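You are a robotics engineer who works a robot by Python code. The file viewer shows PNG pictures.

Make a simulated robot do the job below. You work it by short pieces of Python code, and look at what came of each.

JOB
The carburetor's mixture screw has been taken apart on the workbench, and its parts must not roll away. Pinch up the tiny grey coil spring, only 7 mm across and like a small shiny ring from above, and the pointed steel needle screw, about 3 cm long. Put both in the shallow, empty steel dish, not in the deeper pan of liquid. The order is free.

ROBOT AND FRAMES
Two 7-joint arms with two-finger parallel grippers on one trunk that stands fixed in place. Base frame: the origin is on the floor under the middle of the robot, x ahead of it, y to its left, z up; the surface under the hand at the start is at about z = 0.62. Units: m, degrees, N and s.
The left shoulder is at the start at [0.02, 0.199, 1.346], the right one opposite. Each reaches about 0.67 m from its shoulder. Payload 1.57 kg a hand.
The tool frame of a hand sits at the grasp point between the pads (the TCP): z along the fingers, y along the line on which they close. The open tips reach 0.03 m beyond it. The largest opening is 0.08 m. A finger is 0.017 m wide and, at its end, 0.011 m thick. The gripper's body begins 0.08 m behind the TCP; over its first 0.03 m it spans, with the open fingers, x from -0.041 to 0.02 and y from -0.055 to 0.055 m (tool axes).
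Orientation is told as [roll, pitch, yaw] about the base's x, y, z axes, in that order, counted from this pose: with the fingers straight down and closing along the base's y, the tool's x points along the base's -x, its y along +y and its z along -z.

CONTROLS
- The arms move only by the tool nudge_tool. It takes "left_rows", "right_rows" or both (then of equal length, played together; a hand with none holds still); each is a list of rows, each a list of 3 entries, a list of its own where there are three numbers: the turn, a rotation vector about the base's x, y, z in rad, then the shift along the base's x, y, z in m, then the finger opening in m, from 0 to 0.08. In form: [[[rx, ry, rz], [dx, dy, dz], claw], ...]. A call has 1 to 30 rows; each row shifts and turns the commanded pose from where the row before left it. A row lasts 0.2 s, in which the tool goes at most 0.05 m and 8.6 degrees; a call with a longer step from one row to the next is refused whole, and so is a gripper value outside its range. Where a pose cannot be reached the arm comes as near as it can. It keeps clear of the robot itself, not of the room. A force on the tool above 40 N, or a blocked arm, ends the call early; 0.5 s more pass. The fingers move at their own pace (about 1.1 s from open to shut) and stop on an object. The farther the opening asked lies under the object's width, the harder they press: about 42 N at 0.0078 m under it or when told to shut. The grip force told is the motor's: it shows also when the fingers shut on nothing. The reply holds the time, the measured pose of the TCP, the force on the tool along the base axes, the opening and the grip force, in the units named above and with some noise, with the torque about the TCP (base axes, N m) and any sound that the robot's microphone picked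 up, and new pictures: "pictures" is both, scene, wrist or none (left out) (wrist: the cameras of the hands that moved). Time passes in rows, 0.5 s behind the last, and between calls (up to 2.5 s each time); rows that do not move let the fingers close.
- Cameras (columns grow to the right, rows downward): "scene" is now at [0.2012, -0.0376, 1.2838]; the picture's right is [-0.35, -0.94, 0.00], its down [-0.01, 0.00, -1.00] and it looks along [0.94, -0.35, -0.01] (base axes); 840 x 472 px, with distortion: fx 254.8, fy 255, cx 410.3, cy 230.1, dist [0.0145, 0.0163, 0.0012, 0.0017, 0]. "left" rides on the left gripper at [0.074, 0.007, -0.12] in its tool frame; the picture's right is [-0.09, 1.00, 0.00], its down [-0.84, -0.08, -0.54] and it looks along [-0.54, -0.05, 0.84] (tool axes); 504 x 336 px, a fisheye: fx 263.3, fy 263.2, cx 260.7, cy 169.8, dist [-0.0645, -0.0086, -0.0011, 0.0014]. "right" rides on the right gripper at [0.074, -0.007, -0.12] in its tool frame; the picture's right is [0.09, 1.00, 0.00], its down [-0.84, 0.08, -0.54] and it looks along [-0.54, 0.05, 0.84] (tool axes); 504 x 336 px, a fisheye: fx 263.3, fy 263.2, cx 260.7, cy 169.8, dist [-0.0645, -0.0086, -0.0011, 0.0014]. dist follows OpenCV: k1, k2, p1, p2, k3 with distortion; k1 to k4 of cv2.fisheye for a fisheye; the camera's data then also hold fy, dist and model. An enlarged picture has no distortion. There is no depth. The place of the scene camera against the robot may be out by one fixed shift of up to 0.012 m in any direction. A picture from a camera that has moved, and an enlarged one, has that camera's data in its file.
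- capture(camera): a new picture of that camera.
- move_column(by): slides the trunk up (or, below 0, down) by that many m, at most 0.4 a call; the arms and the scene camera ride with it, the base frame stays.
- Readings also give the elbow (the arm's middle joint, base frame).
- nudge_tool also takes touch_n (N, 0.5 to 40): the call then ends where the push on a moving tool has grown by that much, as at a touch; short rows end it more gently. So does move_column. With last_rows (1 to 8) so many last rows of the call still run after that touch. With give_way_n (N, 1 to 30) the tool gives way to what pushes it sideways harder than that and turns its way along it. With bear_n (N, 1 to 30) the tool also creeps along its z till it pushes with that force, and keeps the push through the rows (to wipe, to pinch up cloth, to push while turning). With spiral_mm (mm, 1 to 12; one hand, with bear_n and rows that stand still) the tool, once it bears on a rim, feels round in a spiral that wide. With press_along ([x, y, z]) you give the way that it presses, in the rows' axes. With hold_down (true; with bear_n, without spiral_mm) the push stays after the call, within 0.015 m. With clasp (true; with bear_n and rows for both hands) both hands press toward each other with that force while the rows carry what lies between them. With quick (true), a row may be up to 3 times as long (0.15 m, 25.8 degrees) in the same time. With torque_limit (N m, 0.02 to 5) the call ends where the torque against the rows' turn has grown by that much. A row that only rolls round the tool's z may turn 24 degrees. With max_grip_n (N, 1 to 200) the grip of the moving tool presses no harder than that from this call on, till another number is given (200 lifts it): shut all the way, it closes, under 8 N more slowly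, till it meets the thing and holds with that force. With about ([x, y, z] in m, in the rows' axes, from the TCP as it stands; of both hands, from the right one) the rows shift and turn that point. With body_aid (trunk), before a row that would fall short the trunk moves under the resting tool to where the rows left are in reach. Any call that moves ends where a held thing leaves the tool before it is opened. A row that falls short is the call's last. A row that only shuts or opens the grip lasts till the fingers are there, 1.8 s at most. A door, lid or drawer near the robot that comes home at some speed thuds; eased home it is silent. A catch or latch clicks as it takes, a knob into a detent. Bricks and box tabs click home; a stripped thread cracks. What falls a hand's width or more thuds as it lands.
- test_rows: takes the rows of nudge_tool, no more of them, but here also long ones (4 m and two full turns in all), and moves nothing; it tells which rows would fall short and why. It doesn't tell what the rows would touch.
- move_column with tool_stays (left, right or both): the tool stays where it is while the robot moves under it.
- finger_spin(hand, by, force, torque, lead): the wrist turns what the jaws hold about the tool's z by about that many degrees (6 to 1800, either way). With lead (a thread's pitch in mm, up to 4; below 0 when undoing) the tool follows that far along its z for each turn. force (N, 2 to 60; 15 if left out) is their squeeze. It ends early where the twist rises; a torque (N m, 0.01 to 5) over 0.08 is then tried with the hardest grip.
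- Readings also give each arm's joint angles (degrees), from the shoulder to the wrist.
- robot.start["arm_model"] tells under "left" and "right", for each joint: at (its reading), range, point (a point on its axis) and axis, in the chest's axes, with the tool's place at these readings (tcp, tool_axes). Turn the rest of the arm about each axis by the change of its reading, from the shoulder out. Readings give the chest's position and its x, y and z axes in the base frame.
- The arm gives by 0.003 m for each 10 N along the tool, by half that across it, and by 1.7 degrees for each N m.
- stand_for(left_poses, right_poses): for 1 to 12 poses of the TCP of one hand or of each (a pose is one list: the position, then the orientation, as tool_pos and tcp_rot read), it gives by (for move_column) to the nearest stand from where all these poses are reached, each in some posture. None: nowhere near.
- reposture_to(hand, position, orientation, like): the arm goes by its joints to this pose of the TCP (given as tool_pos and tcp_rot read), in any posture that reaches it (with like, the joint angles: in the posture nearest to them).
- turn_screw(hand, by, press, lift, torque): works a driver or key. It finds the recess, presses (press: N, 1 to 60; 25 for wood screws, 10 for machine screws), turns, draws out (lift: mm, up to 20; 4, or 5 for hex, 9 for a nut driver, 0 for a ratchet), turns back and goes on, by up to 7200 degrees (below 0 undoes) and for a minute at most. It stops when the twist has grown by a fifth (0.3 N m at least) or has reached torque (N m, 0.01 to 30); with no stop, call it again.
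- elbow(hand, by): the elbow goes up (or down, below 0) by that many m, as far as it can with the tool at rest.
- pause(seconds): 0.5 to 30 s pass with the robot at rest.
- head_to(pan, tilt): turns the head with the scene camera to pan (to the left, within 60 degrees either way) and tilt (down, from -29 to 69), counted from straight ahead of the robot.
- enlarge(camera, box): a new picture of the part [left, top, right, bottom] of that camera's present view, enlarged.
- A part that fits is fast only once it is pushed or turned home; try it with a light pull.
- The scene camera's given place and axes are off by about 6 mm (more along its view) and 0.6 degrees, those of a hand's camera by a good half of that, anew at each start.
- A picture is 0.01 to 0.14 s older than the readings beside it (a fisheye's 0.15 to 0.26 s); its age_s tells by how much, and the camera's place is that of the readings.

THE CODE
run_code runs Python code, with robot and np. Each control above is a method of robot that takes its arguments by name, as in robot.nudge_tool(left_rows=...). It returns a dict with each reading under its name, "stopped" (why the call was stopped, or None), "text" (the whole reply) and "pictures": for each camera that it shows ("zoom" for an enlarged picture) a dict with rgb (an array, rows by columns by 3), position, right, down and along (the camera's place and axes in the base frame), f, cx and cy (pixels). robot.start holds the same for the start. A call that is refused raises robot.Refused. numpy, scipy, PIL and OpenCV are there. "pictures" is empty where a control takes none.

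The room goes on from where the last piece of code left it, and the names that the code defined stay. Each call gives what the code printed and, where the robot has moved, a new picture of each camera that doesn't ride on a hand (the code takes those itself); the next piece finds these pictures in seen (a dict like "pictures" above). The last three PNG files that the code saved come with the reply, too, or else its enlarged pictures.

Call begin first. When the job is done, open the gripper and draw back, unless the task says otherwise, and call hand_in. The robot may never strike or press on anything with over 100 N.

Request:
begin()

```text
The code runs in /workdir/runs/start0.
time: 0.0
left_tool_pos: [0.2362, -0.0447, 1.0631]
left_tcp_rot: [-0.1, 0.0, 0.0]
left_force: [0.0, 0.0, 0.6]
left_ft_torque: [-0.01, 0.0, 0.02]
left_opening: 0.0798
left_finger_force: 0.1
left_joint angles: [48.1, -3.4, -68.6, 100.6, 48.6, -115.2, 86.0]
left_elbow: [0.2035, 0.161, 1.1953]
right_tool_pos: [0.2372, -0.2557, 0.9663]
right_tcp_rot: [0.1, 0.0, 0.1]
right_force: [0.3, -0.2, -0.3]
right_ft_torque: [0.0, 0.0, 0.0]
right_opening: 0.0797
right_finger_force: 0.1
right_joint angles: [-2.2, 41.3, -16.2, 118.1, 39.1, -99.1, 30.0]
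right_elbow: [0.0397, -0.3517, 1.1624]
trunk travel left (down, up): [-0.721, 0.519]
chest position: [0.0012, 0.0011, 1.3456]
chest axes: [[1.0, 0.0, 0.0], [0.0, 1.0, 0.0], [0.0, 0.0, 1.0]]
head pan, tilt: [-20.4, 0.5]
at 0 s; pictures: scene
```

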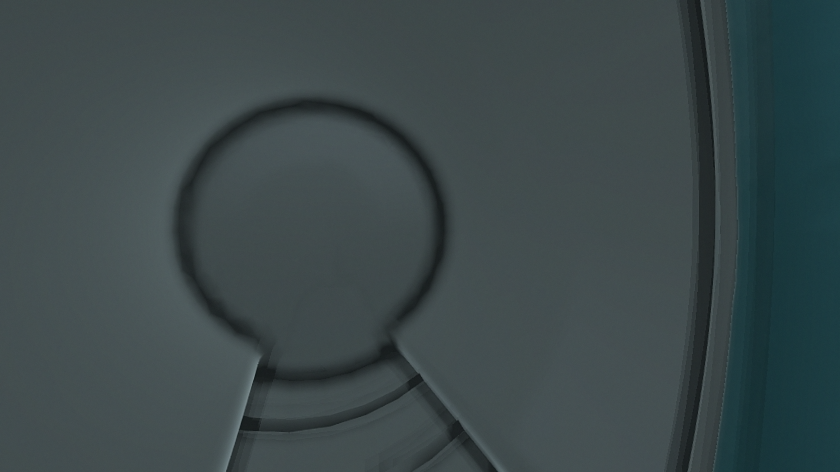

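```python
from PIL import Image
def save(p,name):
    Image.fromarray(np.asarray(p['rgb']).astype(np.uint8)).save(name)
r=robot.capture(camera='left'); print(r['text']); pl=r['pictures']['left']; save(pl,'l.png')
r=robot.capture(camera='right'); pr=r['pictures']['right']; save(pr,'r.png')
print({k:v for k,v in pl.items() if k!='rgb'})
print({k:v for k,v in robot.start.items() if k not in('pictures','text')})
```

```text
taken
{'position': array([ 0.1654, -0.0375,  1.1829]), 'right': array([0.0921, 0.9957, 0.0018]), 'down': array([ 0.8363, -0.0784,  0.5426]), 'along': array([ 0.5405, -0.0484, -0.84  ]), 'f': 263.3, 'cx': 260.7, 'cy': 169.8, 'fy': 263.2, 'dist': array([-0.0645, -0.0086, -0.0011,  0.0014]), 'model': 'fisheye', 'age_s': 0.247}
{'stopped': None, 'time': 0.0, 'left_tool_pos': [0.2362, -0.0447, 1.0631], 'left_tcp_rot': [-0.1, 0.0, 0.0], 'left_force': [0.0, 0.0, 0.6], 'left_ft_torque': [-0.01, 0.0, 0.02], 'left_opening': 0.0798, 'left_finger_force': 0.1, 'left_joint angles': [48.1, -3.4, -68.6, 100.6, 48.6, -115.2, 86.0], 'left_elbow': [0.2035, 0.161, 1.1953], 'right_tool_pos': [0.2372, -0.2557, 0.9663], 'right_tcp_rot': [0.1, 0.0, 0.1], 'right_force': [0.3, -0.2, -0.3], 'right_ft_torque': [0.0, 0.0, 0.0], 'right_opening': 0.0797, 'right_finger_force': 0.1, 'right_joint angles': [-2.2, 41.3, -16.2, 118.1, 39.1, -99.1, 30.0], 'right_elbow': [0.0397, -0.3517, 1.1624], 'trunk travel left (down, up)': [-0.721, 0.519], 'chest position': [0.0012, 0.0011, 1.3456], 'chest axes': [[1.0, 0.0, 0.0], [0.0, 1.0, 0.0], [0.0, 0.0, 1.0]], 'head pan, tilt': [-20.4, 0.5], 'arm_model': {'left': {'at': [48.14, -3.35, -68.57, 100.56, 48.61, -115.17, 85.96], 'range': [[-66.0, 170.0], [-23.0, 147.0], [-147.0, 147.0], [2.0, 144.0], [-164.0, 164.0], [-115.0, 115.0], [-172.0, 172.0]], 'point':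 [[0.02, 0.1378, 0.0], [0.02, 0.1989, 0.0], [0.0734, 0.1947, -0.0478], [0.2032, 0.1606, -0.1513], [0.2278, 0.0908, -0.1369], [0.2373, -0.0447, -0.0731], [0.2373, -0.0447, -0.1281]], 'axis': [[0.0, -1.0, 0.0], [0.6674, 0.0, 0.7447], [-0.7435, 0.0585, 0.6662], [-0.6372, -0.3647, -0.679], [-0.0636, 0.9029, -0.4252], [-0.9975, -0.0703, 0.0], [0.0, -0.0001, 1.0]], 'slides': [False, False, False, False, False, False, False], 'tcp': [0.2373, -0.0447, -0.2831], 'tool_axes': [[-1.0, 0.0002, 0.0], [0.0002, 1.0, 0.0001], [0.0, 0.0001, -1.0]]}, 'right': {'at': [-2.16, 41.34, -16.17, 118.05, 39.12, -99.14, 30.04], 'range': [[-66.0, 170.0], [-23.0, 147.0], [-147.0, 147.0], [2.0, 144.0], [-164.0, 164.0], [-115.0, 115.0], [-172.0, 172.0]], 'point': [[0.02, -0.1378, 0.0], [0.02, -0.1989, 0.0], [0.018, -0.2463, -0.0538], [0.0382, -0.3515, -0.1852], [0.1096, -0.3292, -0.1941], [0.2379, -0.2548, -0.1703], [0.2379, -0.2549, -0.2253]], 'axis': [[0.0, -1.0, 0.0], [-0.9993, 0.0, 0.0378], [-0.0284, -0.6606, -0.7502], [0.3023, -0.721, 0.6235], [0.8542, 0.4952, 0.1585], [0.5015, -0.8652, 0.0006], [0.0, -0.0007, -1.0]], 'slides': [False, False, False, False, False, False, False], 'tcp': [0.2379, -0.255, -0.3803], 'tool_axes': [[-1.0, -0.001, 0.0], [-0.001, 1.0, -0.0007], [0.0, -0.0007, -1.0]]}}}
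at 0 s; pictures: l.png, r.png
```

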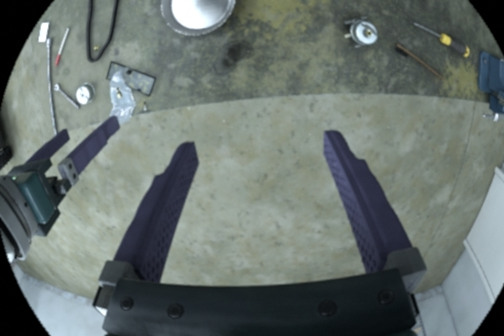

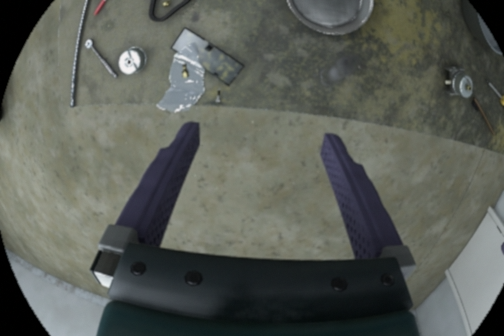

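```python
rows=[[[0,0,0],[0.0,0.04,0],0.08]]*7
t=robot.test_rows(left_rows=rows); print(t['text'])
r=robot.nudge_tool(left_rows=rows,pictures='wrist'); print(r['text'])
save(r['pictures']['left'],'l.png')
r=robot.head_to(pan=0,tilt=60); print(r['text'])
```

```text
every row is in reach
time: 1.9
left_tool_pos: [0.2366, 0.2372, 1.0641]
left_tcp_rot: [-0.2, 0.0, -0.1]
left_force: [-0.1, -0.8, -0.3]
left_ft_torque: [-0.01, 0.04, 0.01]
left_opening: 0.0798
left_finger_force: 0.0
left_joint angles: [57.6, 71.5, -74.4, 133.1, 72.4, -85.5, 60.8]
left_elbow: [0.1071, 0.4171, 1.2969]
right_tool_pos: [0.2372, -0.2559, 0.9663]
right_tcp_rot: [0.1, 0.0, 0.1]
right_force: [-0.4, -0.2, -0.1]
right_ft_torque: [-0.01, 0.04, -0.04]
right_opening: 0.0797
right_finger_force: 0.1
right_joint angles: [-2.2, 41.4, -16.1, 118.1, 39.2, -99.2, 30.1]
right_elbow: [0.0382, -0.3499, 1.1615]
left joints allow a turn about the tool's z of: [230.0, -110.0]
trunk travel left (down, up): [-0.721, 0.519]
chest position: [0.0012, 0.001, 1.3451]
chest axes: [[1.0, 0.0, 0.0], [0.0, 1.0, -0.0001], [0.0, 0.0001, 1.0]]
head pan, tilt: [-20.4, 0.5]
time: 3.6
left_tool_pos: [0.2369, 0.2371, 1.0642]
left_tcp_rot: [0.0, -0.1, 0.0]
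left_force: [-0.4, -0.3, -0.8]
left_ft_torque: [0.01, -0.01, 0.0]
left_opening: 0.0798
left_finger_force: 0.1
left_joint angles: [57.7, 71.2, -74.4, 133.1, 72.3, -85.8, 61.1]
left_elbow: [0.1121, 0.4168, 1.2993]
right_tool_pos: [0.2372, -0.2556, 0.9663]
right_tcp_rot: [0.1, 0.0, 0.1]
right_force: [-0.3, 0.1, -0.6]
right_ft_torque: [0.0, 0.01, -0.01]
right_opening: 0.0797
right_finger_force: 0.0
right_joint angles: [-2.1, 41.4, -16.1, 118.2, 39.2, -99.3, 30.1]
right_elbow: [0.0382, -0.3499, 1.1615]
trunk travel left (down, up): [-0.721, 0.519]
chest position: [0.0012, 0.0011, 1.3451]
chest axes: [[1.0, 0.0, 0.0], [0.0, 1.0, 0.0], [0.0, 0.0, 1.0]]
head pan, tilt: [-0.1, 60.0]
at 4 s; pictures: scene, l.png
```

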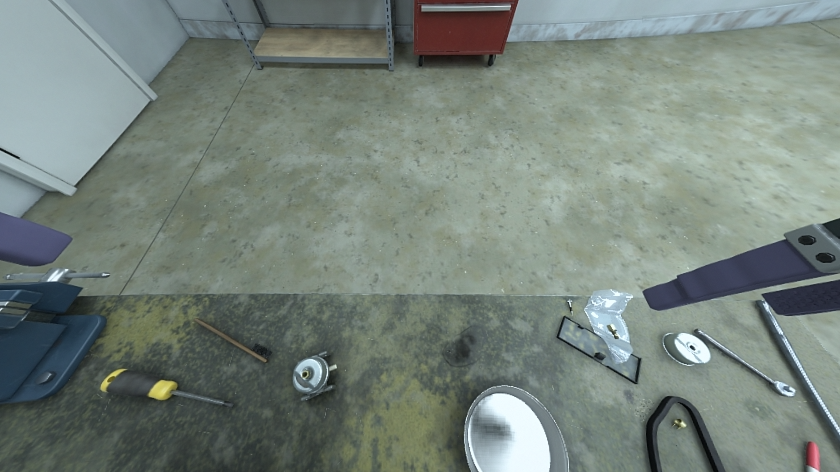

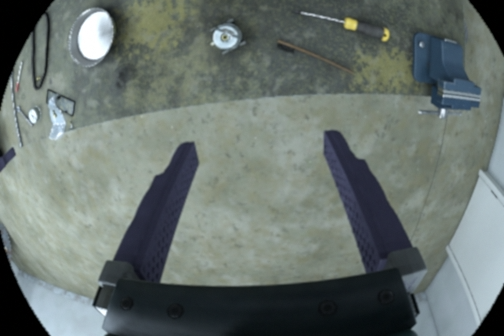

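```python
r=robot.head_to(pan=0,tilt=69); ps=r['pictures']['scene']
print({k:v for k,v in ps.items() if k!='rgb'})
```

```text
{'position': array([ 1.6220e-01, -1.0000e-04,  1.1678e+00]), 'right': array([-0.0017, -1.    ,  0.    ]), 'down': array([-0.9323,  0.0016, -0.3616]), 'along': array([ 3.616e-01, -6.000e-04, -9.323e-01]), 'f': 254.8, 'cx': 410.3, 'cy': 230.1, 'fy': 255.0, 'dist': array([0.0145, 0.0163, 0.0012, 0.0017, 0.    ]), 'model': 'radial', 'age_s': 0.056}
at 5 s; pictures: scene
```

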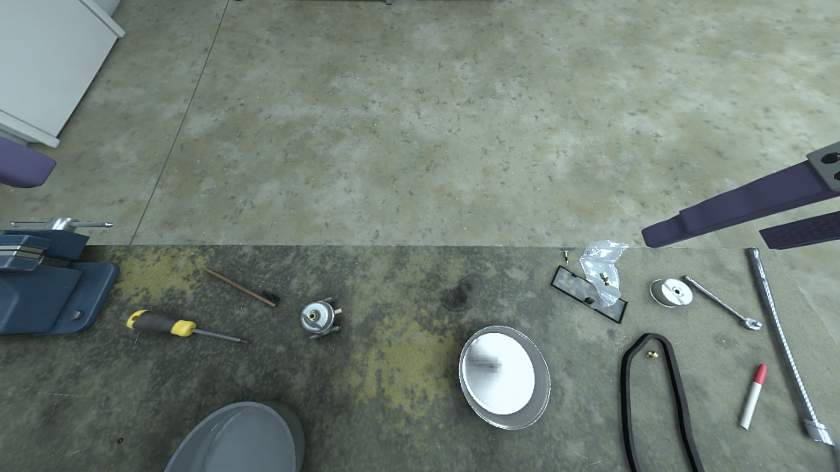

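```python
import cv2
def ray(p,u,v):
    f=p['f']; fy=p.get('fy',f)
    K=np.array([[f,0,p['cx']],[0,fy,p['cy']],[0,0,1.]])
    m=p.get('model',None); d=p.get('dist',None)
    pt=np.array([[[u,v]]],float)
    if m=='fisheye': x,y=cv2.fisheye.undistortPoints(pt,K,np.array(d,float))[0,0]
    elif d is not None and np.any(np.array(d)!=0): x,y=cv2.undistortPoints(pt,K,np.array(d,float))[0,0]
    else: x,y=(u-p['cx'])/f,(v-p['cy'])/fy
    dv=np.array(p['along'])+x*np.array(p['right'])+y*np.array(p['down'])
    return np.array(p['position'],float),dv/np.linalg.norm(dv)
def onz(p,u,v,z):
    o,d=ray(p,u,v); return o+d*(z-o[2])/d[2]
def proj(p,X):
    f=p['f']; fy=p.get('fy',f)
    K=np.array([[f,0,p['cx']],[0,fy,p['cy']],[0,0,1.]])
    X=np.atleast_2d(np.array(X,float))-np.array(p['position'])
    c=np.stack([X@np.array(p['right']),X@np.array(p['down']),X@np.array(p['along'])],1)
    m=p.get('model',None); d=p.get('dist',None)
    if m=='fisheye':
        r=np.hypot(c[:,0],c[:,1]); th=np.arctan2(r,c[:,2]); k=d
        td=th*(1+k[0]*th**2+k[1]*th**4+k[2]*th**6+k[3]*th**8)
        s=td/np.maximum(r,1e-12)
        return np.stack([f*c[:,0]*s+p['cx'],fy*c[:,1]*s+p['cy']],1)
    dd=np.array(d,float) if d is not None else np.zeros(5)
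    return cv2.projectPoints(c,np.zeros(3),np.zeros(3),K,dd)[0][:,0]
def tri(obs):
    A=np.zeros((3,3));b=np.zeros(3);rs=[]
    for p,u,v in obs:
        o,d=ray(p,u,v);M=np.eye(3)-np.outer(d,d);A+=M;b+=M@o;rs.append((o,M))
    X=np.linalg.solve(A,b)
    return X,[float(np.linalg.norm(M@(X-o))) for o,M in rs]
print(tri([(ps,314,316),(pl,364,33),(pr,460,85)]))
print(tri([(ps,676,290),(pl,84,94),(pr,130,62)]))
for i,b in enumerate([[0,236,420,472],[420,236,840,472],[520,230,660,330]]):
    z=robot.enlarge(camera='scene',box=b)['pictures']['zoom']; save(z,f'z{i}.png')
print({k:(v if k!='rgb' else v.shape) for k,v in z.items()})
```

```text
(array([0.18724185, 0.18405717, 0.64373543]), [0.0030657040750232327, 0.004236489872485333, 0.0023494745594416474])
(array([ 0.23362846, -0.47652019,  0.67837257]), [0.0057753967341710784, 0.007639230578584882, 0.003512599981291772])
{'position': array([ 1.6220e-01, -1.0000e-04,  1.1678e+00]), 'right': array([-0.0017, -1.    ,  0.    ]), 'down': array([-0.9323,  0.0016, -0.3616]), 'along': array([ 3.616e-01, -6.000e-04, -9.323e-01]), 'f': 1218.6, 'cx': -418.7, 'cy': 1.8, 'age_s': 0.056, 'rgb': (475, 840, 3)}
at 5 s; pictures: z0.png, z1.png, z2.png
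```

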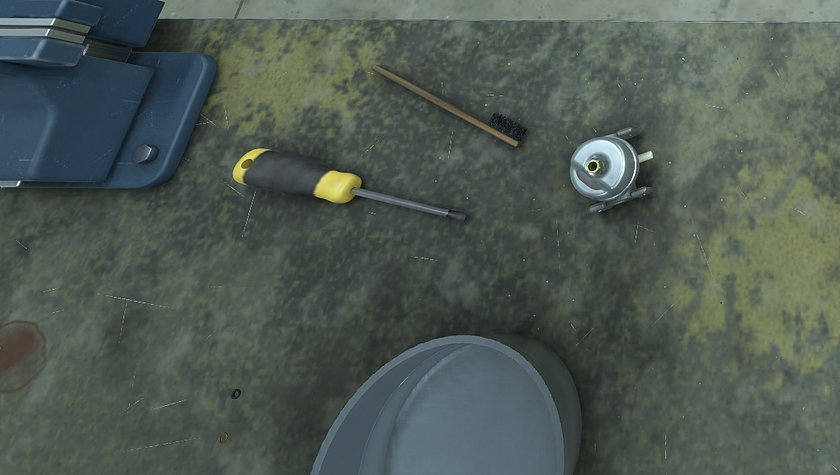

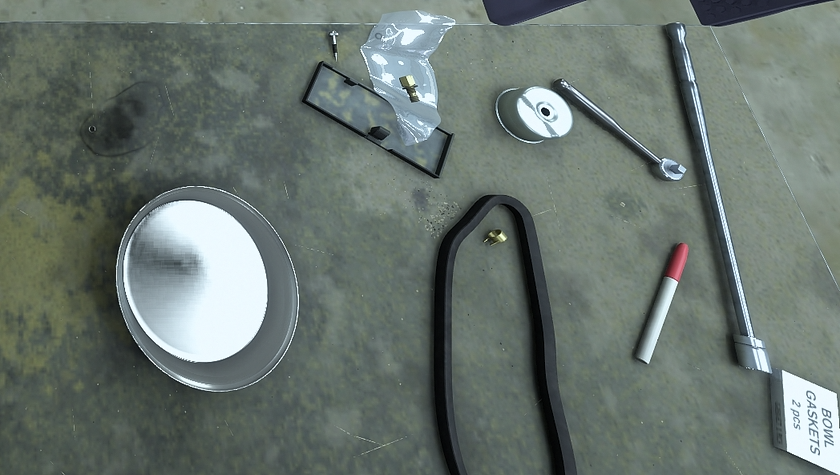

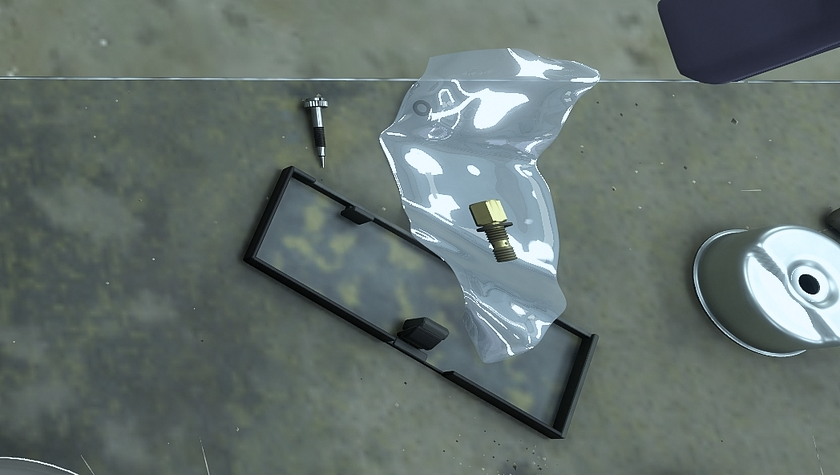

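```python
zs=[]
for i,b in enumerate([[420,270,500,315],[540,235,620,280],[60,410,170,472]]):
    z=robot.enlarge(camera='scene',box=b)['pictures']['zoom']; save(z,f'z{i}.png'); zs.append(z)
    print({k:(v if k!='rgb' else v.shape) for k,v in z.items() if k in('f','cx','cy','rgb')})
```

```text
{'f': 2687.8, 'cx': -101.7, 'cy': -417.9, 'rgb': (475, 840, 3)}
{'f': 2699.2, 'cx': -1349.7, 'cy': -48.6, 'rgb': (475, 840, 3)}
{'f': 1923.6, 'cx': 2489.4, 'cy': -1238.8, 'rgb': (475, 840, 3)}
at 5 s; pictures: z0.png, z1.png, z2.png
```

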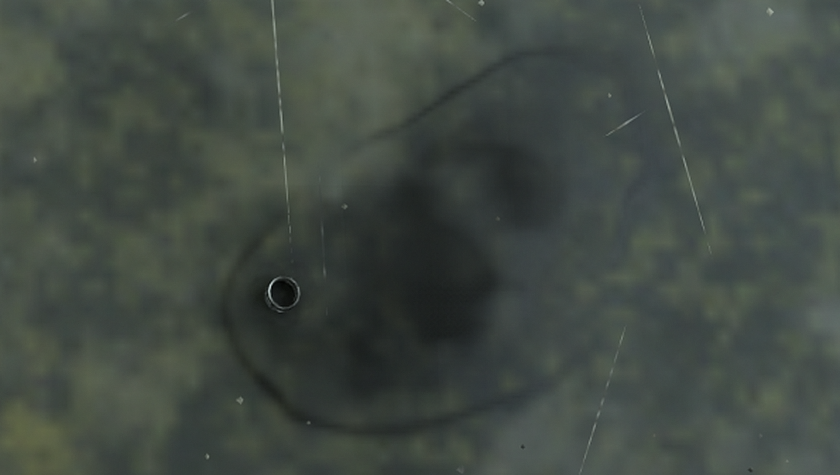

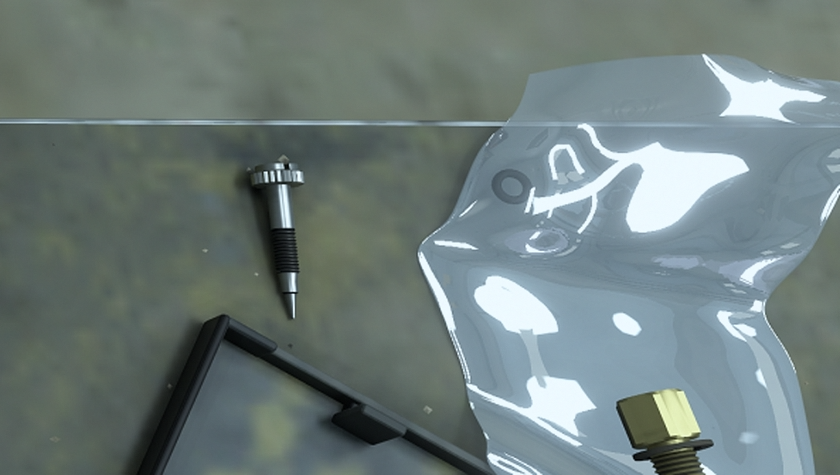

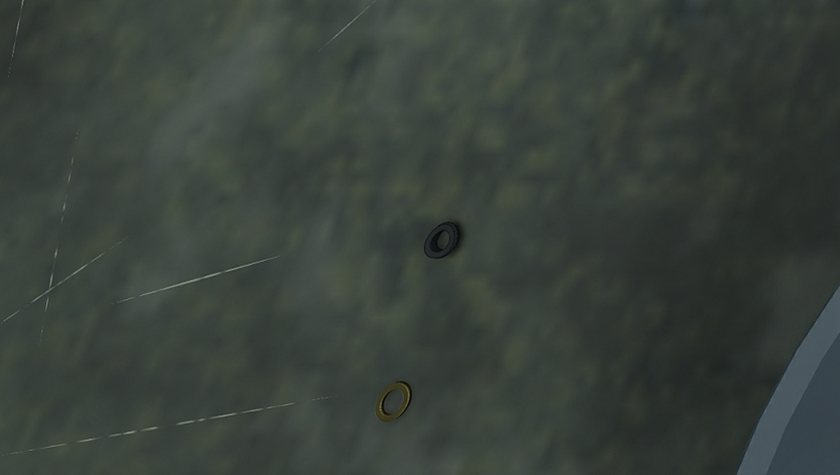

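```python
z_sp,z_nd,_=zs
print('spring',onz(z_sp,283,294,0.625))
print('needle head',onz(z_nd,277,175,0.625),'tip',onz(z_nd,293,318,0.621))
print('frame corner',onz(z_nd,222,317,0.63),'bag',onz(z_nd,419,250,0.63),'edge',onz(z_nd,280,123,0.62))
for u,v in [(459,372),(551,380),(497,326),(514,429)]: print('dish rim',onz(ps,u,v,0.64))
for u,v in [(166,470),(245,402),(297,450)]: print('pan rim',onz(ps,u,v,0.68))
for zz in (0.63,0.72):
  print(robot.stand_for(right_poses=[[[0.21,-0.075,zz],[0,0,0]],[[0.305,-0.33,zz],[0,0,0]],[[0.07,-0.18,zz+0.02],[0,0,0]]])['text'])
print(robot.stand_for(right_poses=[[[0.21,-0.075,0.63],[0,0,0]]])['text'])
print(robot.stand_for(right_poses=[[[0.305,-0.33,0.63],[0,0,0]]])['text'])
print(robot.stand_for(right_poses=[[[0.07,-0.18,0.65],[0,0,0]]])['text'])
```

```text
spring [ 0.22261352 -0.07576148  0.625     ]
needle head [ 0.32203222 -0.34031928  0.625     ] tip [ 0.29254246 -0.33939185  0.621     ]
frame corner [ 0.29062841 -0.31943695  0.63      ] bag [ 0.3045455 -0.3627761  0.63     ] edge [ 0.3349791  -0.34661205  0.62      ]
dish rim [ 0.09101059 -0.0880717   0.64      ]
dish rim [ 0.08046657 -0.25029038  0.64      ]
dish rim [ 0.16865088 -0.16703332  0.64      ]
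dish rim [ 0.00955814 -0.17319389  0.64      ]
pan rim [-0.01699501  0.3525431   0.68      ]
pan rim [0.05766815 0.26501896 0.68      ]
pan rim [-0.00356472  0.171781    0.68      ]
Traceback (most recent call last):
  File "code6", line 8, in <module>
    print(robot.stand_for(right_poses=[[[0.21,-0.075,zz],[0,0,0]],[[0.305,-0.33,zz],[0,0,0]],[[0.07,-0.18,zz+0.02],[0,0,0]]])['text'])
          ~~~~~~~~~~~~~~~^^^^^^^^^^^^^^^^^^^^^^^^^^^^^^^^^^^^^^^^^^^^^^^^^^^^^^^^^^^^^^^^^^^^^^^^^^^^^^^^^^^^^^^^^^^^^^^^^^^^
Refused: a pose must be a list of 6 entries
at 5 s; pictures: none, as the robot has not moved
```

```python
for zz in (0.63,0.72):
  print(robot.stand_for(right_poses=[[0.222,-0.075,zz,0,0,0],[0.31,-0.34,zz,0,0,0],[0.09,-0.17,zz+0.02,0,0,0]])['text'])
for P in ([0.222,-0.075,0.63],[0.31,-0.34,0.63],[0.09,-0.17,0.65]):
  for yaw in (0,90,-90,180):
    print(P,yaw,robot.stand_for(right_poses=[P+[0,0,yaw]])['text'])
```

```text
by: -0.3
by: -0.2
[0.222, -0.075, 0.63] 0 by: -0.3
[0.222, -0.075, 0.63] 90 by: -0.3
[0.222, -0.075, 0.63] -90 by: -0.3
[0.222, -0.075, 0.63] 180 by: -0.3
[0.31, -0.34, 0.63] 0 by: -0.4
[0.31, -0.34, 0.63] 90 by: -0.4
[0.31, -0.34, 0.63] -90 by: -0.4
[0.31, -0.34, 0.63] 180 by: -0.4
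[0.09, -0.17, 0.65] 0 by: -0.2
[0.09, -0.17, 0.65] 90 by: -0.2
[0.09, -0.17, 0.65] -90 by: -0.2
[0.09, -0.17, 0.65] 180 by: -0.2
at 5 s; pictures: scene
```

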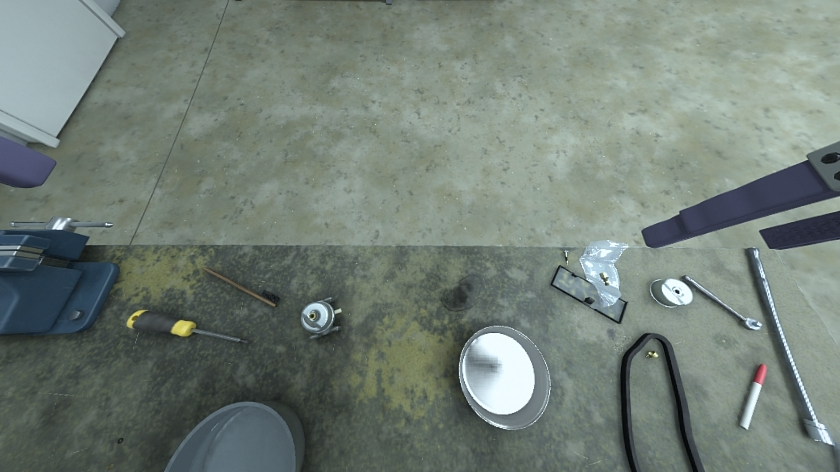

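```python
from scipy.spatial.transform import Rotation as R
rows=[[[0,0,-np.radians(150)/10],[0.005,0.0,-0.005],0.08]]*10
t=robot.test_rows(left_rows=rows); print(t['text'])
if 'every row' in t['text']:
    r=robot.nudge_tool(left_rows=rows,pictures='wrist'); print(r['text'])
    pl2=r['pictures']['left']; save(pl2,'l.png')
```

```text
every row is in reach
Traceback (most recent call last):
  File "code8", line 5, in <module>
    r=robot.nudge_tool(left_rows=rows,pictures='wrist'); print(r['text'])
Refused: row 1 steps farther than a row can; nothing moved
at 5 s; pictures: scene
```

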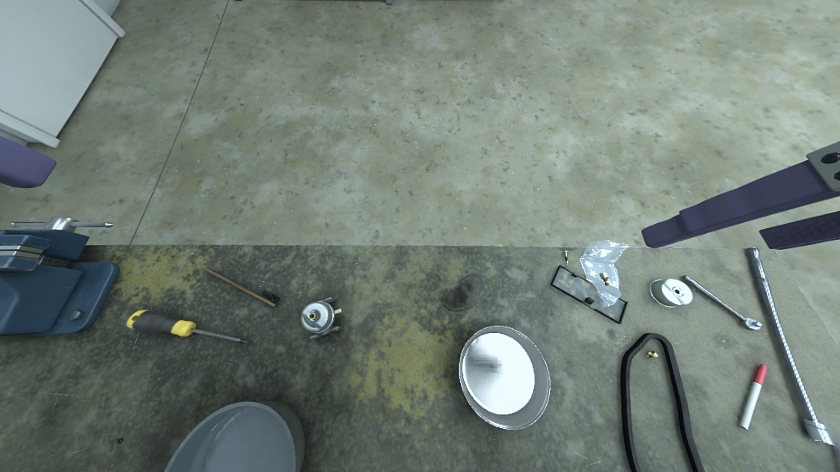

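```python
rows=[[[0,0,-np.radians(150)/20],[0.0025,0.0,-0.0025],0.08]]*20
r=robot.nudge_tool(left_rows=rows,pictures='wrist'); print(r['text'])
pl2=r['pictures']['left']; save(pl2,'l.png')
```

```text
time: 9.0
left_tool_pos: [0.2884, 0.2347, 1.0127]
left_tcp_rot: [-0.1, -0.1, -150.4]
left_force: [-0.2, -0.3, 0.3]
left_ft_torque: [0.02, -0.03, 0.02]
left_opening: 0.0798
left_finger_force: 0.0
left_joint angles: [62.1, 60.6, -86.2, 113.0, 69.0, -76.7, -95.9]
left_elbow: [0.1461, 0.3944, 1.2815]
right_tool_pos: [0.2372, -0.2557, 0.9663]
right_tcp_rot: [0.1, 0.0, 0.1]
right_force: [0.7, -0.4, -0.3]
right_ft_torque: [-0.03, 0.01, 0.06]
right_opening: 0.0797
right_finger_force: 0.1
right_joint angles: [-2.2, 41.3, -16.2, 118.0, 39.1, -99.0, 30.0]
right_elbow: [0.035, -0.35, 1.1614]
left joints allow a turn about the tool's z of: [80.0, -270.0]
trunk travel left (down, up): [-0.721, 0.519]
chest position: [0.0012, 0.0011, 1.3461]
chest axes: [[1.0, 0.0, 0.0], [0.0, 1.0, 0.0], [0.0, 0.0, 1.0]]
head pan, tilt: [-0.1, 68.8]
at 9 s; pictures: scene, l.png
```

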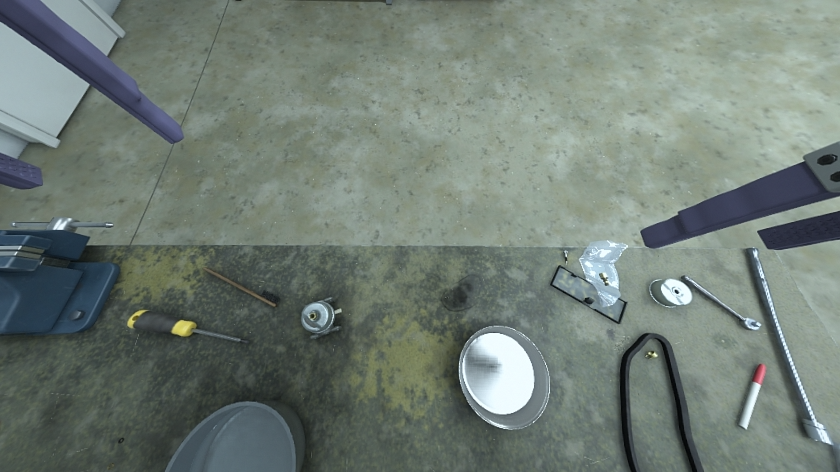

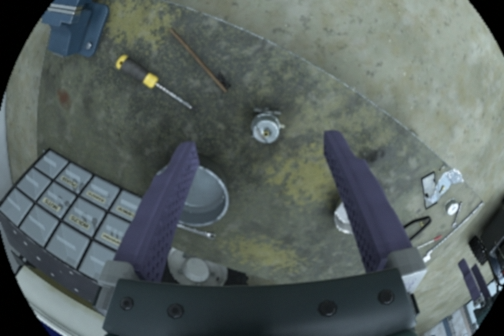

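```python
ax=np.array([-0.5,0.866,0])*np.radians(40)/8
rows=[[list(ax),[0.005,0.0,-0.005],0.08]]*8
t=robot.test_rows(left_rows=rows); print(t['text'])
if 'every row' in t['text']:
    r=robot.nudge_tool(left_rows=rows,pictures='wrist'); print(r['text'])
    pl3=r['pictures']['left']; save(pl3,'l.png')
```

```text
left hand would fall short: row 8 (row 8: the arm is stretched; short by 0.007 m and 5.0 degrees; the last pose is in reach with the trunk moved by -0.1 m; with body_aid the robot looks for a place from which the rows are in reach)
at 9 s; pictures: scene
```

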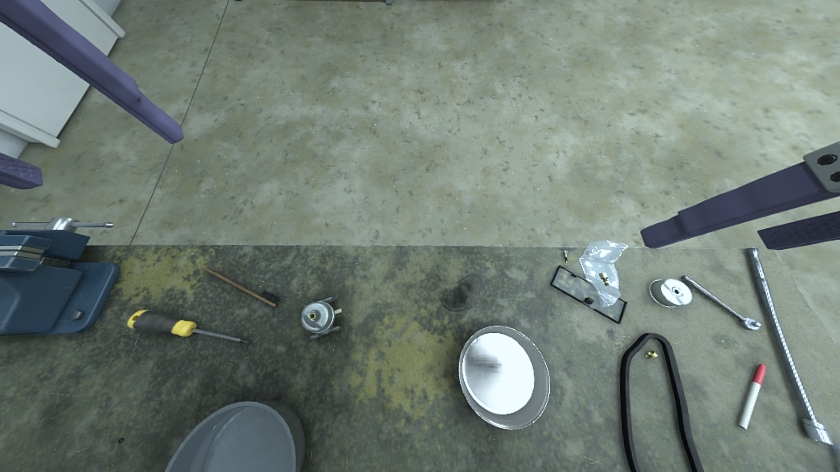

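```python
rows=[[list(ax),[-0.006,0.0,0.0],0.08]]*8
t=robot.test_rows(left_rows=rows); print(t['text'])
if 'every row' in t['text']:
    r=robot.nudge_tool(left_rows=rows,pictures='wrist'); print(r['text'])
    pl3=r['pictures']['left']; save(pl3,'l.png')
```

```text
every row is in reach
time: 11.1
left_tool_pos: [0.2395, 0.2353, 1.013]
left_tcp_rot: [0.1, -40.2, -150.1]
left_force: [-0.2, -0.4, -0.7]
left_ft_torque: [0.0, 0.01, -0.01]
left_opening: 0.0798
left_finger_force: 0.1
left_joint angles: [57.9, 51.9, -82.3, 77.0, 107.0, -92.8, -128.9]
left_elbow: [0.1655, 0.3718, 1.259]
right_tool_pos: [0.2372, -0.2558, 0.9664]
right_tcp_rot: [0.0, 0.0, 0.1]
right_force: [0.3, 0.7, -0.5]
right_ft_torque: [0.0, 0.04, -0.01]
right_opening: 0.0797
right_finger_force: 0.1
right_joint angles: [-2.2, 41.3, -16.2, 118.0, 39.0, -99.0, 30.0]
right_elbow: [0.035, -0.35, 1.1614]
left joints allow a turn about the tool's z of: [40.0, -310.0]
trunk travel left (down, up): [-0.721, 0.519]
chest position: [0.0012, 0.001, 1.3461]
chest axes: [[1.0, 0.0, 0.0001], [0.0, 1.0, -0.0001], [-0.0001, 0.0001, 1.0]]
head pan, tilt: [-0.1, 68.8]
at 11 s; pictures: scene, l.png
```

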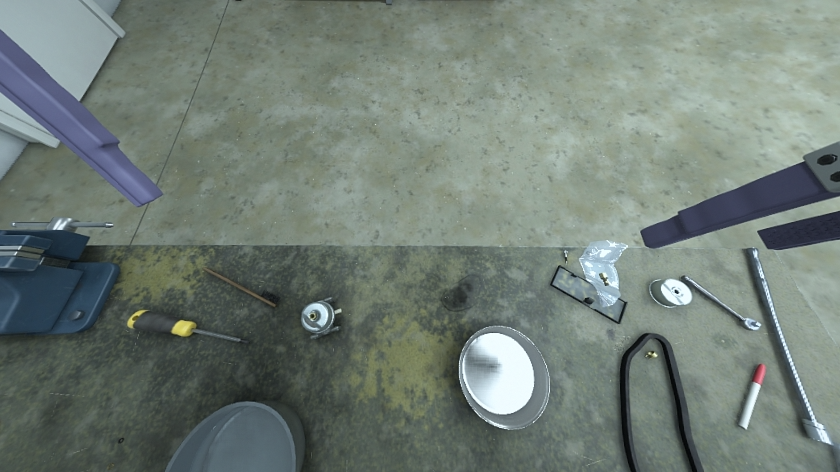

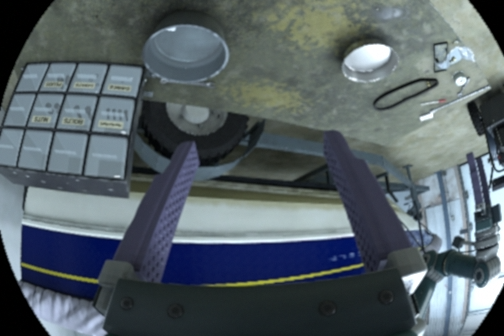

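```python
last=r
R0=np.diag([-1.,1,-1])
def state(r=None):
    global last
    if r is not None: last=r
    return last
def brief(r,h='right'):
    print('t',r['time'],'stopped',r['stopped'],h,'pos',r[h+'_tool_pos'],'rot',r[h+'_tcp_rot'],'F',r[h+'_force'],'open',r[h+'_opening'],'grip',r[h+'_finger_force'],'chest z',r['chest position'][2], 'elbow', r[h+'_elbow'])
    for l in r['text'].split('\n'):
        if any(w in l for w in('sound','heard','short','stopped','touch')): print('   !',l)
claw={'left':0.08,'right':0.08}
def mkrows(h,pos=None,rot=None,op=None,step=0.03,dstep=6,d=None,nmin=1):
    p0=np.array(last[h+'_tool_pos']); r0=R.from_euler('xyz',last[h+'_tcp_rot'],degrees=True)
    dp=np.zeros(3) if pos is None else np.array(pos)-p0
    if d is not None: dp=np.array(d,float)
    rv=np.zeros(3) if rot is None else (R.from_euler('xyz',rot,degrees=True)*r0.inv()).as_rotvec()
    n=int(max(nmin,np.ceil(np.linalg.norm(dp)/step),np.ceil(np.degrees(np.linalg.norm(rv))/dstep)))
    o=claw[h] if op is None else op
    return [[[float(x) for x in rv/n],[float(x) for x in dp/n],float(o)] for _ in range(n)]
def go(h,pos=None,rot=None,op=None,step=0.03,dstep=6,d=None,nmin=1,hold=0,test=True,**kw):
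    rows=mkrows(h,pos,rot,op,step,dstep,d,nmin)
    rows+= [[[0,0,0],[0,0,0],rows[-1][2]]]*hold
    if test:
        t=robot.test_rows(**{h+'_rows':rows})
        if 'every row is in reach' not in t['text']:
            print('NOT MOVED:',t['text']); return None
    r=robot.nudge_tool(**{h+'_rows':rows},**kw); claw[h]=rows[-1][2]
    state(r); brief(r,h); return r
go('left',[0.25,0.25,1.07],[0,0,-90])
go('right',[0.26,-0.28,1.04],[0,0,0])
```

```text
t 13.8 stopped None left pos [0.2495, 0.2494, 1.0708] rot [0.1, 0.3, -89.9] F [0.5, -1.8, 0.8] open 0.0798 grip 0.0 chest z 1.3474 elbow [0.1086, 0.4171, 1.3117]
t 14.8 stopped None right pos [0.2612, -0.2801, 1.0401] rot [0.1, 0.0, 0.0] F [0.1, 0.8, -0.1] open 0.0797 grip 0.0 chest z 1.346 elbow [0.0749, -0.3903, 1.2103]
at 15 s; pictures: scene
```

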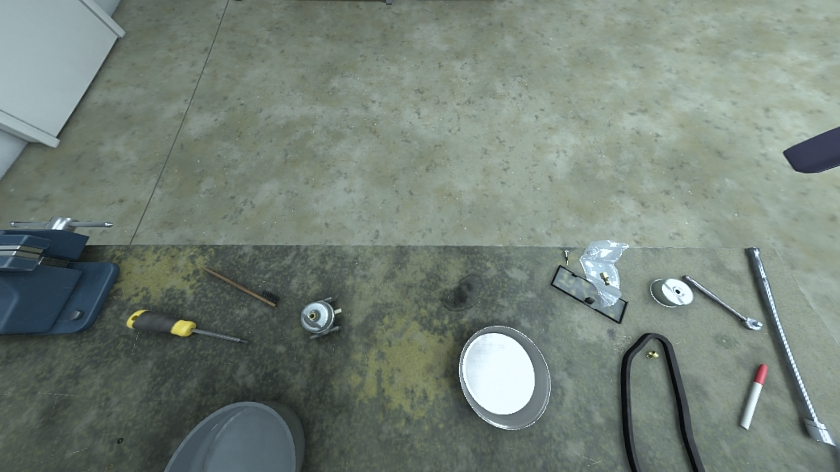

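```python
ps0=seen['scene']
r=robot.move_column(by=-0.2); state(r); brief(r); brief(r,'left')
pl4=robot.capture(camera='left')['pictures']['left']; save(pl4,'l.png')
pr4=robot.capture(camera='right')['pictures']['right']; save(pr4,'r.png')
```

```text
t 17.8 stopped None right pos [0.2622, -0.2789, 0.8417] rot [0.0, 0.0, 0.0] F [-0.4, 0.3, 1.2] open 0.0797 grip 0.0 chest z 1.1462 elbow [0.0744, -0.3929, 1.0167]
t 17.8 stopped None left pos [0.2502, 0.2505, 0.8726] rot [0.1, 0.3, -89.9] F [-0.8, 0.0, -1.0] open 0.0798 grip 0.1 chest z 1.1462 elbow [0.1109, 0.4192, 1.1149]
at 18 s; pictures: scene, l.png, r.png
```

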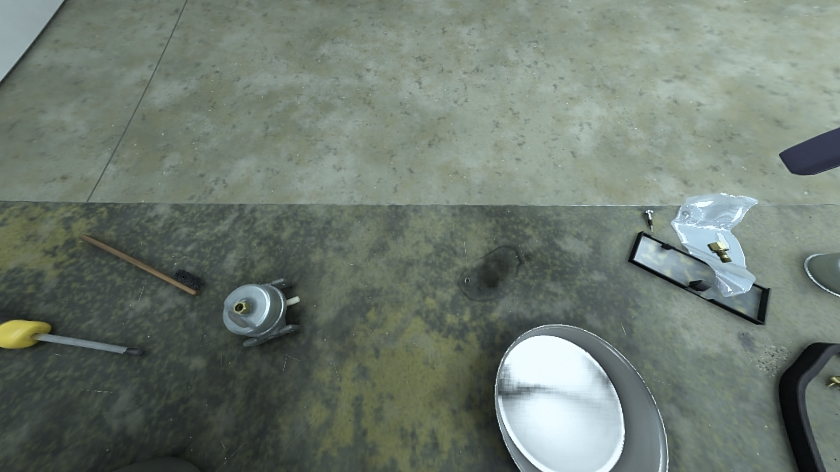

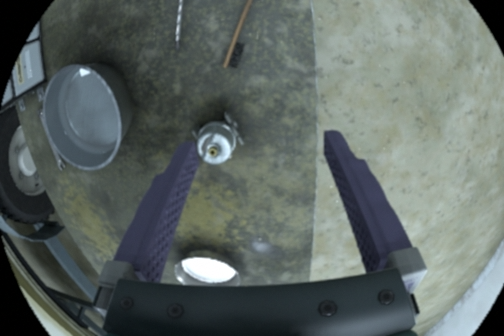

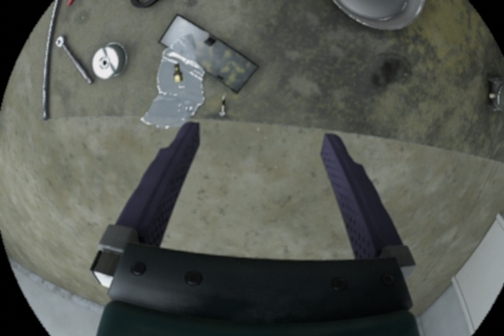

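```python
ps1=seen['scene']
def zoom(cam,u,v,w,name=None):
    W,H=(840,472) if cam=='scene' else (504,336)
    h=w*H/W
    b=[int(round(x)) for x in (max(0,u-w/2),max(0,v-h/2),min(W,u+w/2),min(H,v+h/2))]
    z=robot.enlarge(camera=cam,box=b)['pictures']['zoom']
    if name: save(z,name)
    return z
z_sp1=zoom('scene',468,282,70,'z0.png')
z_nd1=zoom('scene',655,225,100,'z1.png')
z_nd1r=zoom('right',224,105,80,'z2.png')
```

```text
at 18 s; pictures: z0.png, z1.png, z2.png
```

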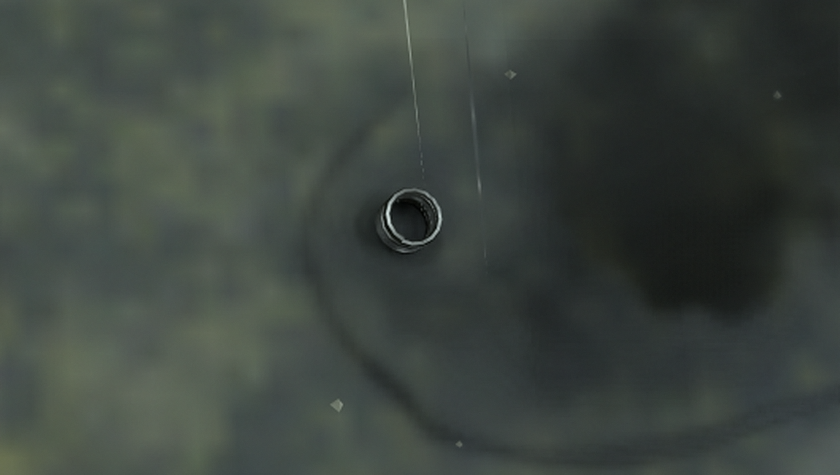

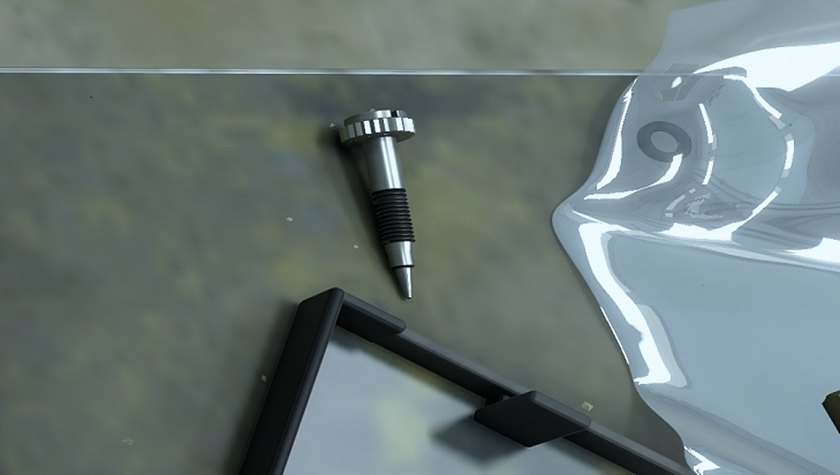

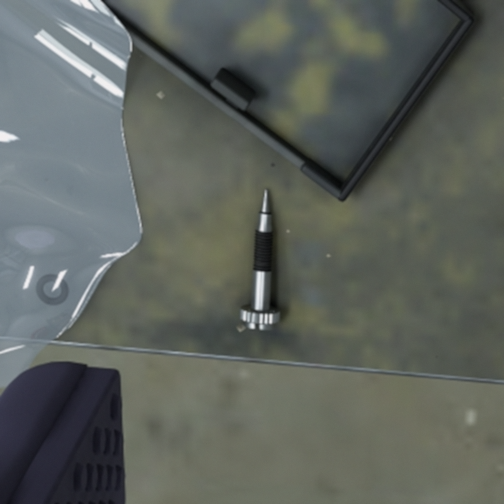

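```python
np.set_printoptions(precision=4,suppress=True)
print('tip s-s',tri([(z_nd,293,319),(z_nd1,409,298)]))
print('tip s-s-r',tri([(z_nd,293,319),(z_nd1,409,298),(z_nd1r,267,189)]))
print('speck s-s',tri([(z_nd,205,250),(z_nd1,290,219)]))
print('speck s-s-r',tri([(z_nd,205,250),(z_nd1,290,219),(z_nd1r,328,256)]))
print('spring s-s',tri([(z_sp,284,292),(z_sp1,413,217)]))
for zz in (0.615,0.62,0.625):
    print(zz,'tip',onz(z_nd,293,319,zz),onz(z_nd1,409,298,zz),onz(z_nd1r,267,189,zz))
    print('  head',onz(z_nd1,377,127,zz+.004),onz(z_nd1r,260,317,zz+.004),'spring',onz(z_sp,284,292,zz+.005),onz(z_sp1,413,217,zz+.005))
z_sp1r=zoom('right',381,78,60,'z0.png')
z_sp1l=zoom('left',255,240,60,'z1.png')
```

```text
tip s-s (array([ 0.2891, -0.3313,  0.6341]), [0.00015436022134068716, 0.00015436022134075])
tip s-s-r (array([ 0.2856, -0.3255,  0.6407]), [0.0022755916245915525, 0.0010490958726405194, 0.0028434342709854313])
speck s-s (array([ 0.3036, -0.3172,  0.633 ]), [0.00022578185646521758, 0.00022578185646520297])
speck s-s-r (array([ 0.3   , -0.3124,  0.6386]), [0.002441928246403426, 0.0011160119165005867, 0.003309335979105186])
spring s-s (array([ 0.2219, -0.0748,  0.6337]), [0.00011261717490023917, 0.00011261717490020818])
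0.615 tip [ 0.2938 -0.3431  0.615 ] [ 0.2961 -0.3502  0.615 ] [ 0.2903 -0.328   0.615 ]
  head [ 0.3268 -0.3514  0.619 ] [ 0.3192 -0.3288  0.619 ] spring [ 0.2236 -0.0767  0.62  ] [ 0.2243 -0.078   0.62  ]
0.62 tip [ 0.2926 -0.34    0.62  ] [ 0.2943 -0.3452  0.62  ] [ 0.2888 -0.3274  0.62  ]
  head [ 0.3245 -0.3464  0.624 ] [ 0.3172 -0.3282  0.624 ] spring [ 0.223 -0.076  0.625] [ 0.2234 -0.0768  0.625 ]
0.625 tip [ 0.2914 -0.3369  0.625 ] [ 0.2924 -0.3403  0.625 ] [ 0.2873 -0.3268  0.625 ]
  head [ 0.3221 -0.3414  0.629 ] [ 0.3153 -0.3276  0.629 ] spring [ 0.2224 -0.0753  0.63  ] [ 0.2225 -0.0757  0.63  ]
at 18 s; pictures: z0.png, z1.png
```

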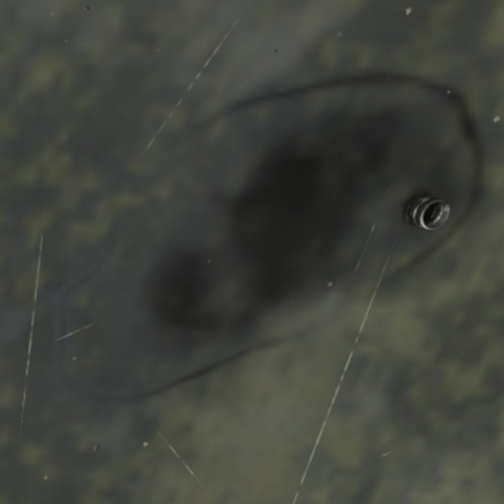

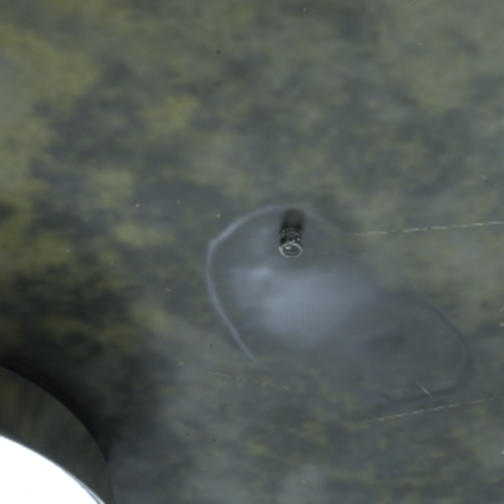

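```python
print('spring top l-r',tri([(z_sp1r,433,214),(z_sp1l,290,248)]))
print('spring top all',tri([(z_sp1r,433,214),(z_sp1l,290,248),(z_sp1,413,217)]))
r=robot.move_column(by=-0.08); state(r); brief(r); brief(r,'left')
for yaw in (0,45,90,-45,-90):
    rows=mkrows('right',[0.222,-0.075,0.655],[0,0,yaw])
    print(yaw,robot.test_rows(right_rows=rows)['text'])
    rows=mkrows('right',[0.305,-0.33,0.655],[0,0,yaw])
    print(yaw,robot.test_rows(right_rows=rows)['text'])
```

```text
spring top l-r (array([ 0.2197, -0.077 ,  0.6306]), [9.987583582349328e-05, 9.987583582350843e-05])
spring top all (array([ 0.2206, -0.0763,  0.6308]), [0.0012126303284845815, 0.0008451026299687144, 0.0019022455755194573])
t 19.3 stopped None right pos [0.262, -0.2802, 0.7588] rot [0.0, 0.0, 0.0] F [0.0, -0.1, 0.0] open 0.0797 grip 0.0 chest z 1.066 elbow [0.0752, -0.3933, 0.934]
t 19.3 stopped None left pos [0.2496, 0.2488, 0.791] rot [0.1, 0.3, -89.9] F [0.4, -1.2, -1.0] open 0.0798 grip 0.1 chest z 1.066 elbow [0.1094, 0.4193, 1.0328]
0 every row is in reach
0 every row is in reach
45 every row is in reach
45 every row is in reach
90 every row is in reach
90 every row is in reach
-45 every row is in reach
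-45 every row is in reach
-90 every row is in reach
-90 every row is in reach
at 19 s; pictures: scene
```

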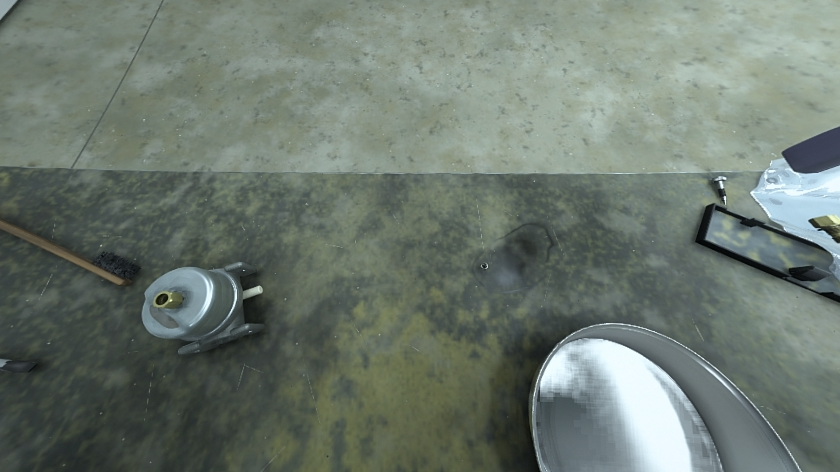

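```python
ps2=seen['scene']
z_sp2=zoom('scene',484,266,60)
z_nd2=zoom('scene',722,195,110)
r=go('right',[0.26,-0.19,0.70],[0,0,0],op=0.0,hold=3,max_grip_n=5,pictures='wrist')
save(r['pictures']['right'],'r.png')
z=zoom('right',252,140,120,'z0.png')
```

```text
t 21.6 stopped None right pos [0.26, -0.1896, 0.7017] rot [-0.2, -0.1, 0.0] F [-0.3, -0.2, 0.1] open 0.0561 grip 0.1 chest z 1.0662 elbow [0.0981, -0.3415, 0.8814]
at 22 s; pictures: scene, r.png, z0.png
```

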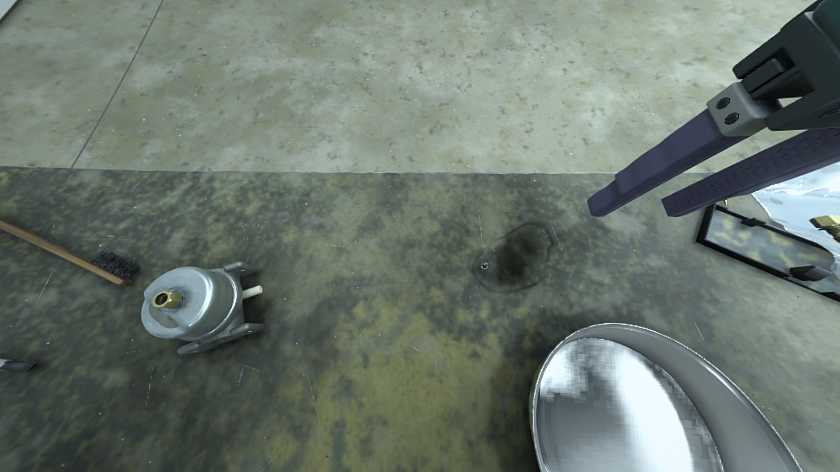

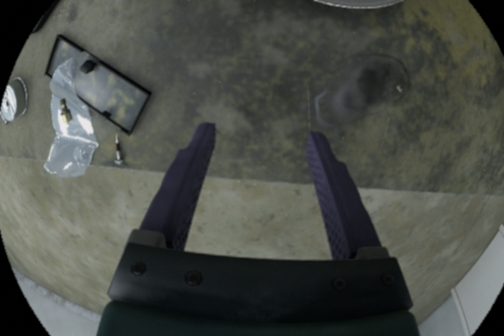

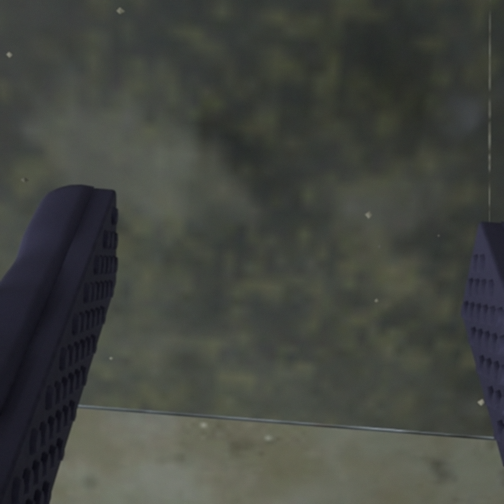

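```python
r=go('right',d=[0,0,0],op=0.0,hold=6,max_grip_n=10)
r=go('right',[0.26,-0.19,0.668],[0,0,0],hold=2)
zc=zoom('right',262,140,100,'z0.png')
r=go('right',d=[0,0,-0.028],step=0.001,touch_n=2.0)
r2=robot.pause(seconds=1); state(r2); brief(r2)
zt=zoom('right',262,140,100,'z1.png')
zts=zoom('scene',600,235,80,'z2.png')
```

```text
t 25.7 stopped None right pos [0.2601, -0.1896, 0.7013] rot [-0.2, -0.1, 0.0] F [-0.2, -0.7, 0.0] open 0.0 grip 7.6 chest z 1.0662 elbow [0.0981, -0.3415, 0.8814]
t 26.8 stopped None right pos [0.2591, -0.1907, 0.6672] rot [-0.2, -0.1, 0.0] F [-0.3, 0.3, -0.1] open 0.0 grip 8.1 chest z 1.0662 elbow [0.0891, -0.3326, 0.876]
t 31.2 stopped stopped in row 19 (right hand): the force on the tool changed by as much as was asked; the commanded pose now lies on the row's line, as far along as the tool got right pos [0.2602, -0.1897, 0.6488] rot [-0.1, -0.1, 0.0] F [0.2, -0.5, -0.2] open 0.0 grip 8.0 chest z 1.0662 elbow [0.0884, -0.3278, 0.8775]
   ! stopped in row 19 (right hand): the force on the tool changed by as much as was asked; the commanded pose now lies on the row's line, as far along as the tool got
t 32.2 stopped None right pos [0.2602, -0.1899, 0.6488] rot [-0.2, -0.1, -0.1] F [0.7, 0.1, 0.1] open 0.0 grip 7.9 chest z 1.0662 elbow [0.0884, -0.3278, 0.8775]
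at 32 s; pictures: scene, z0.png, z1.png, z2.png
```

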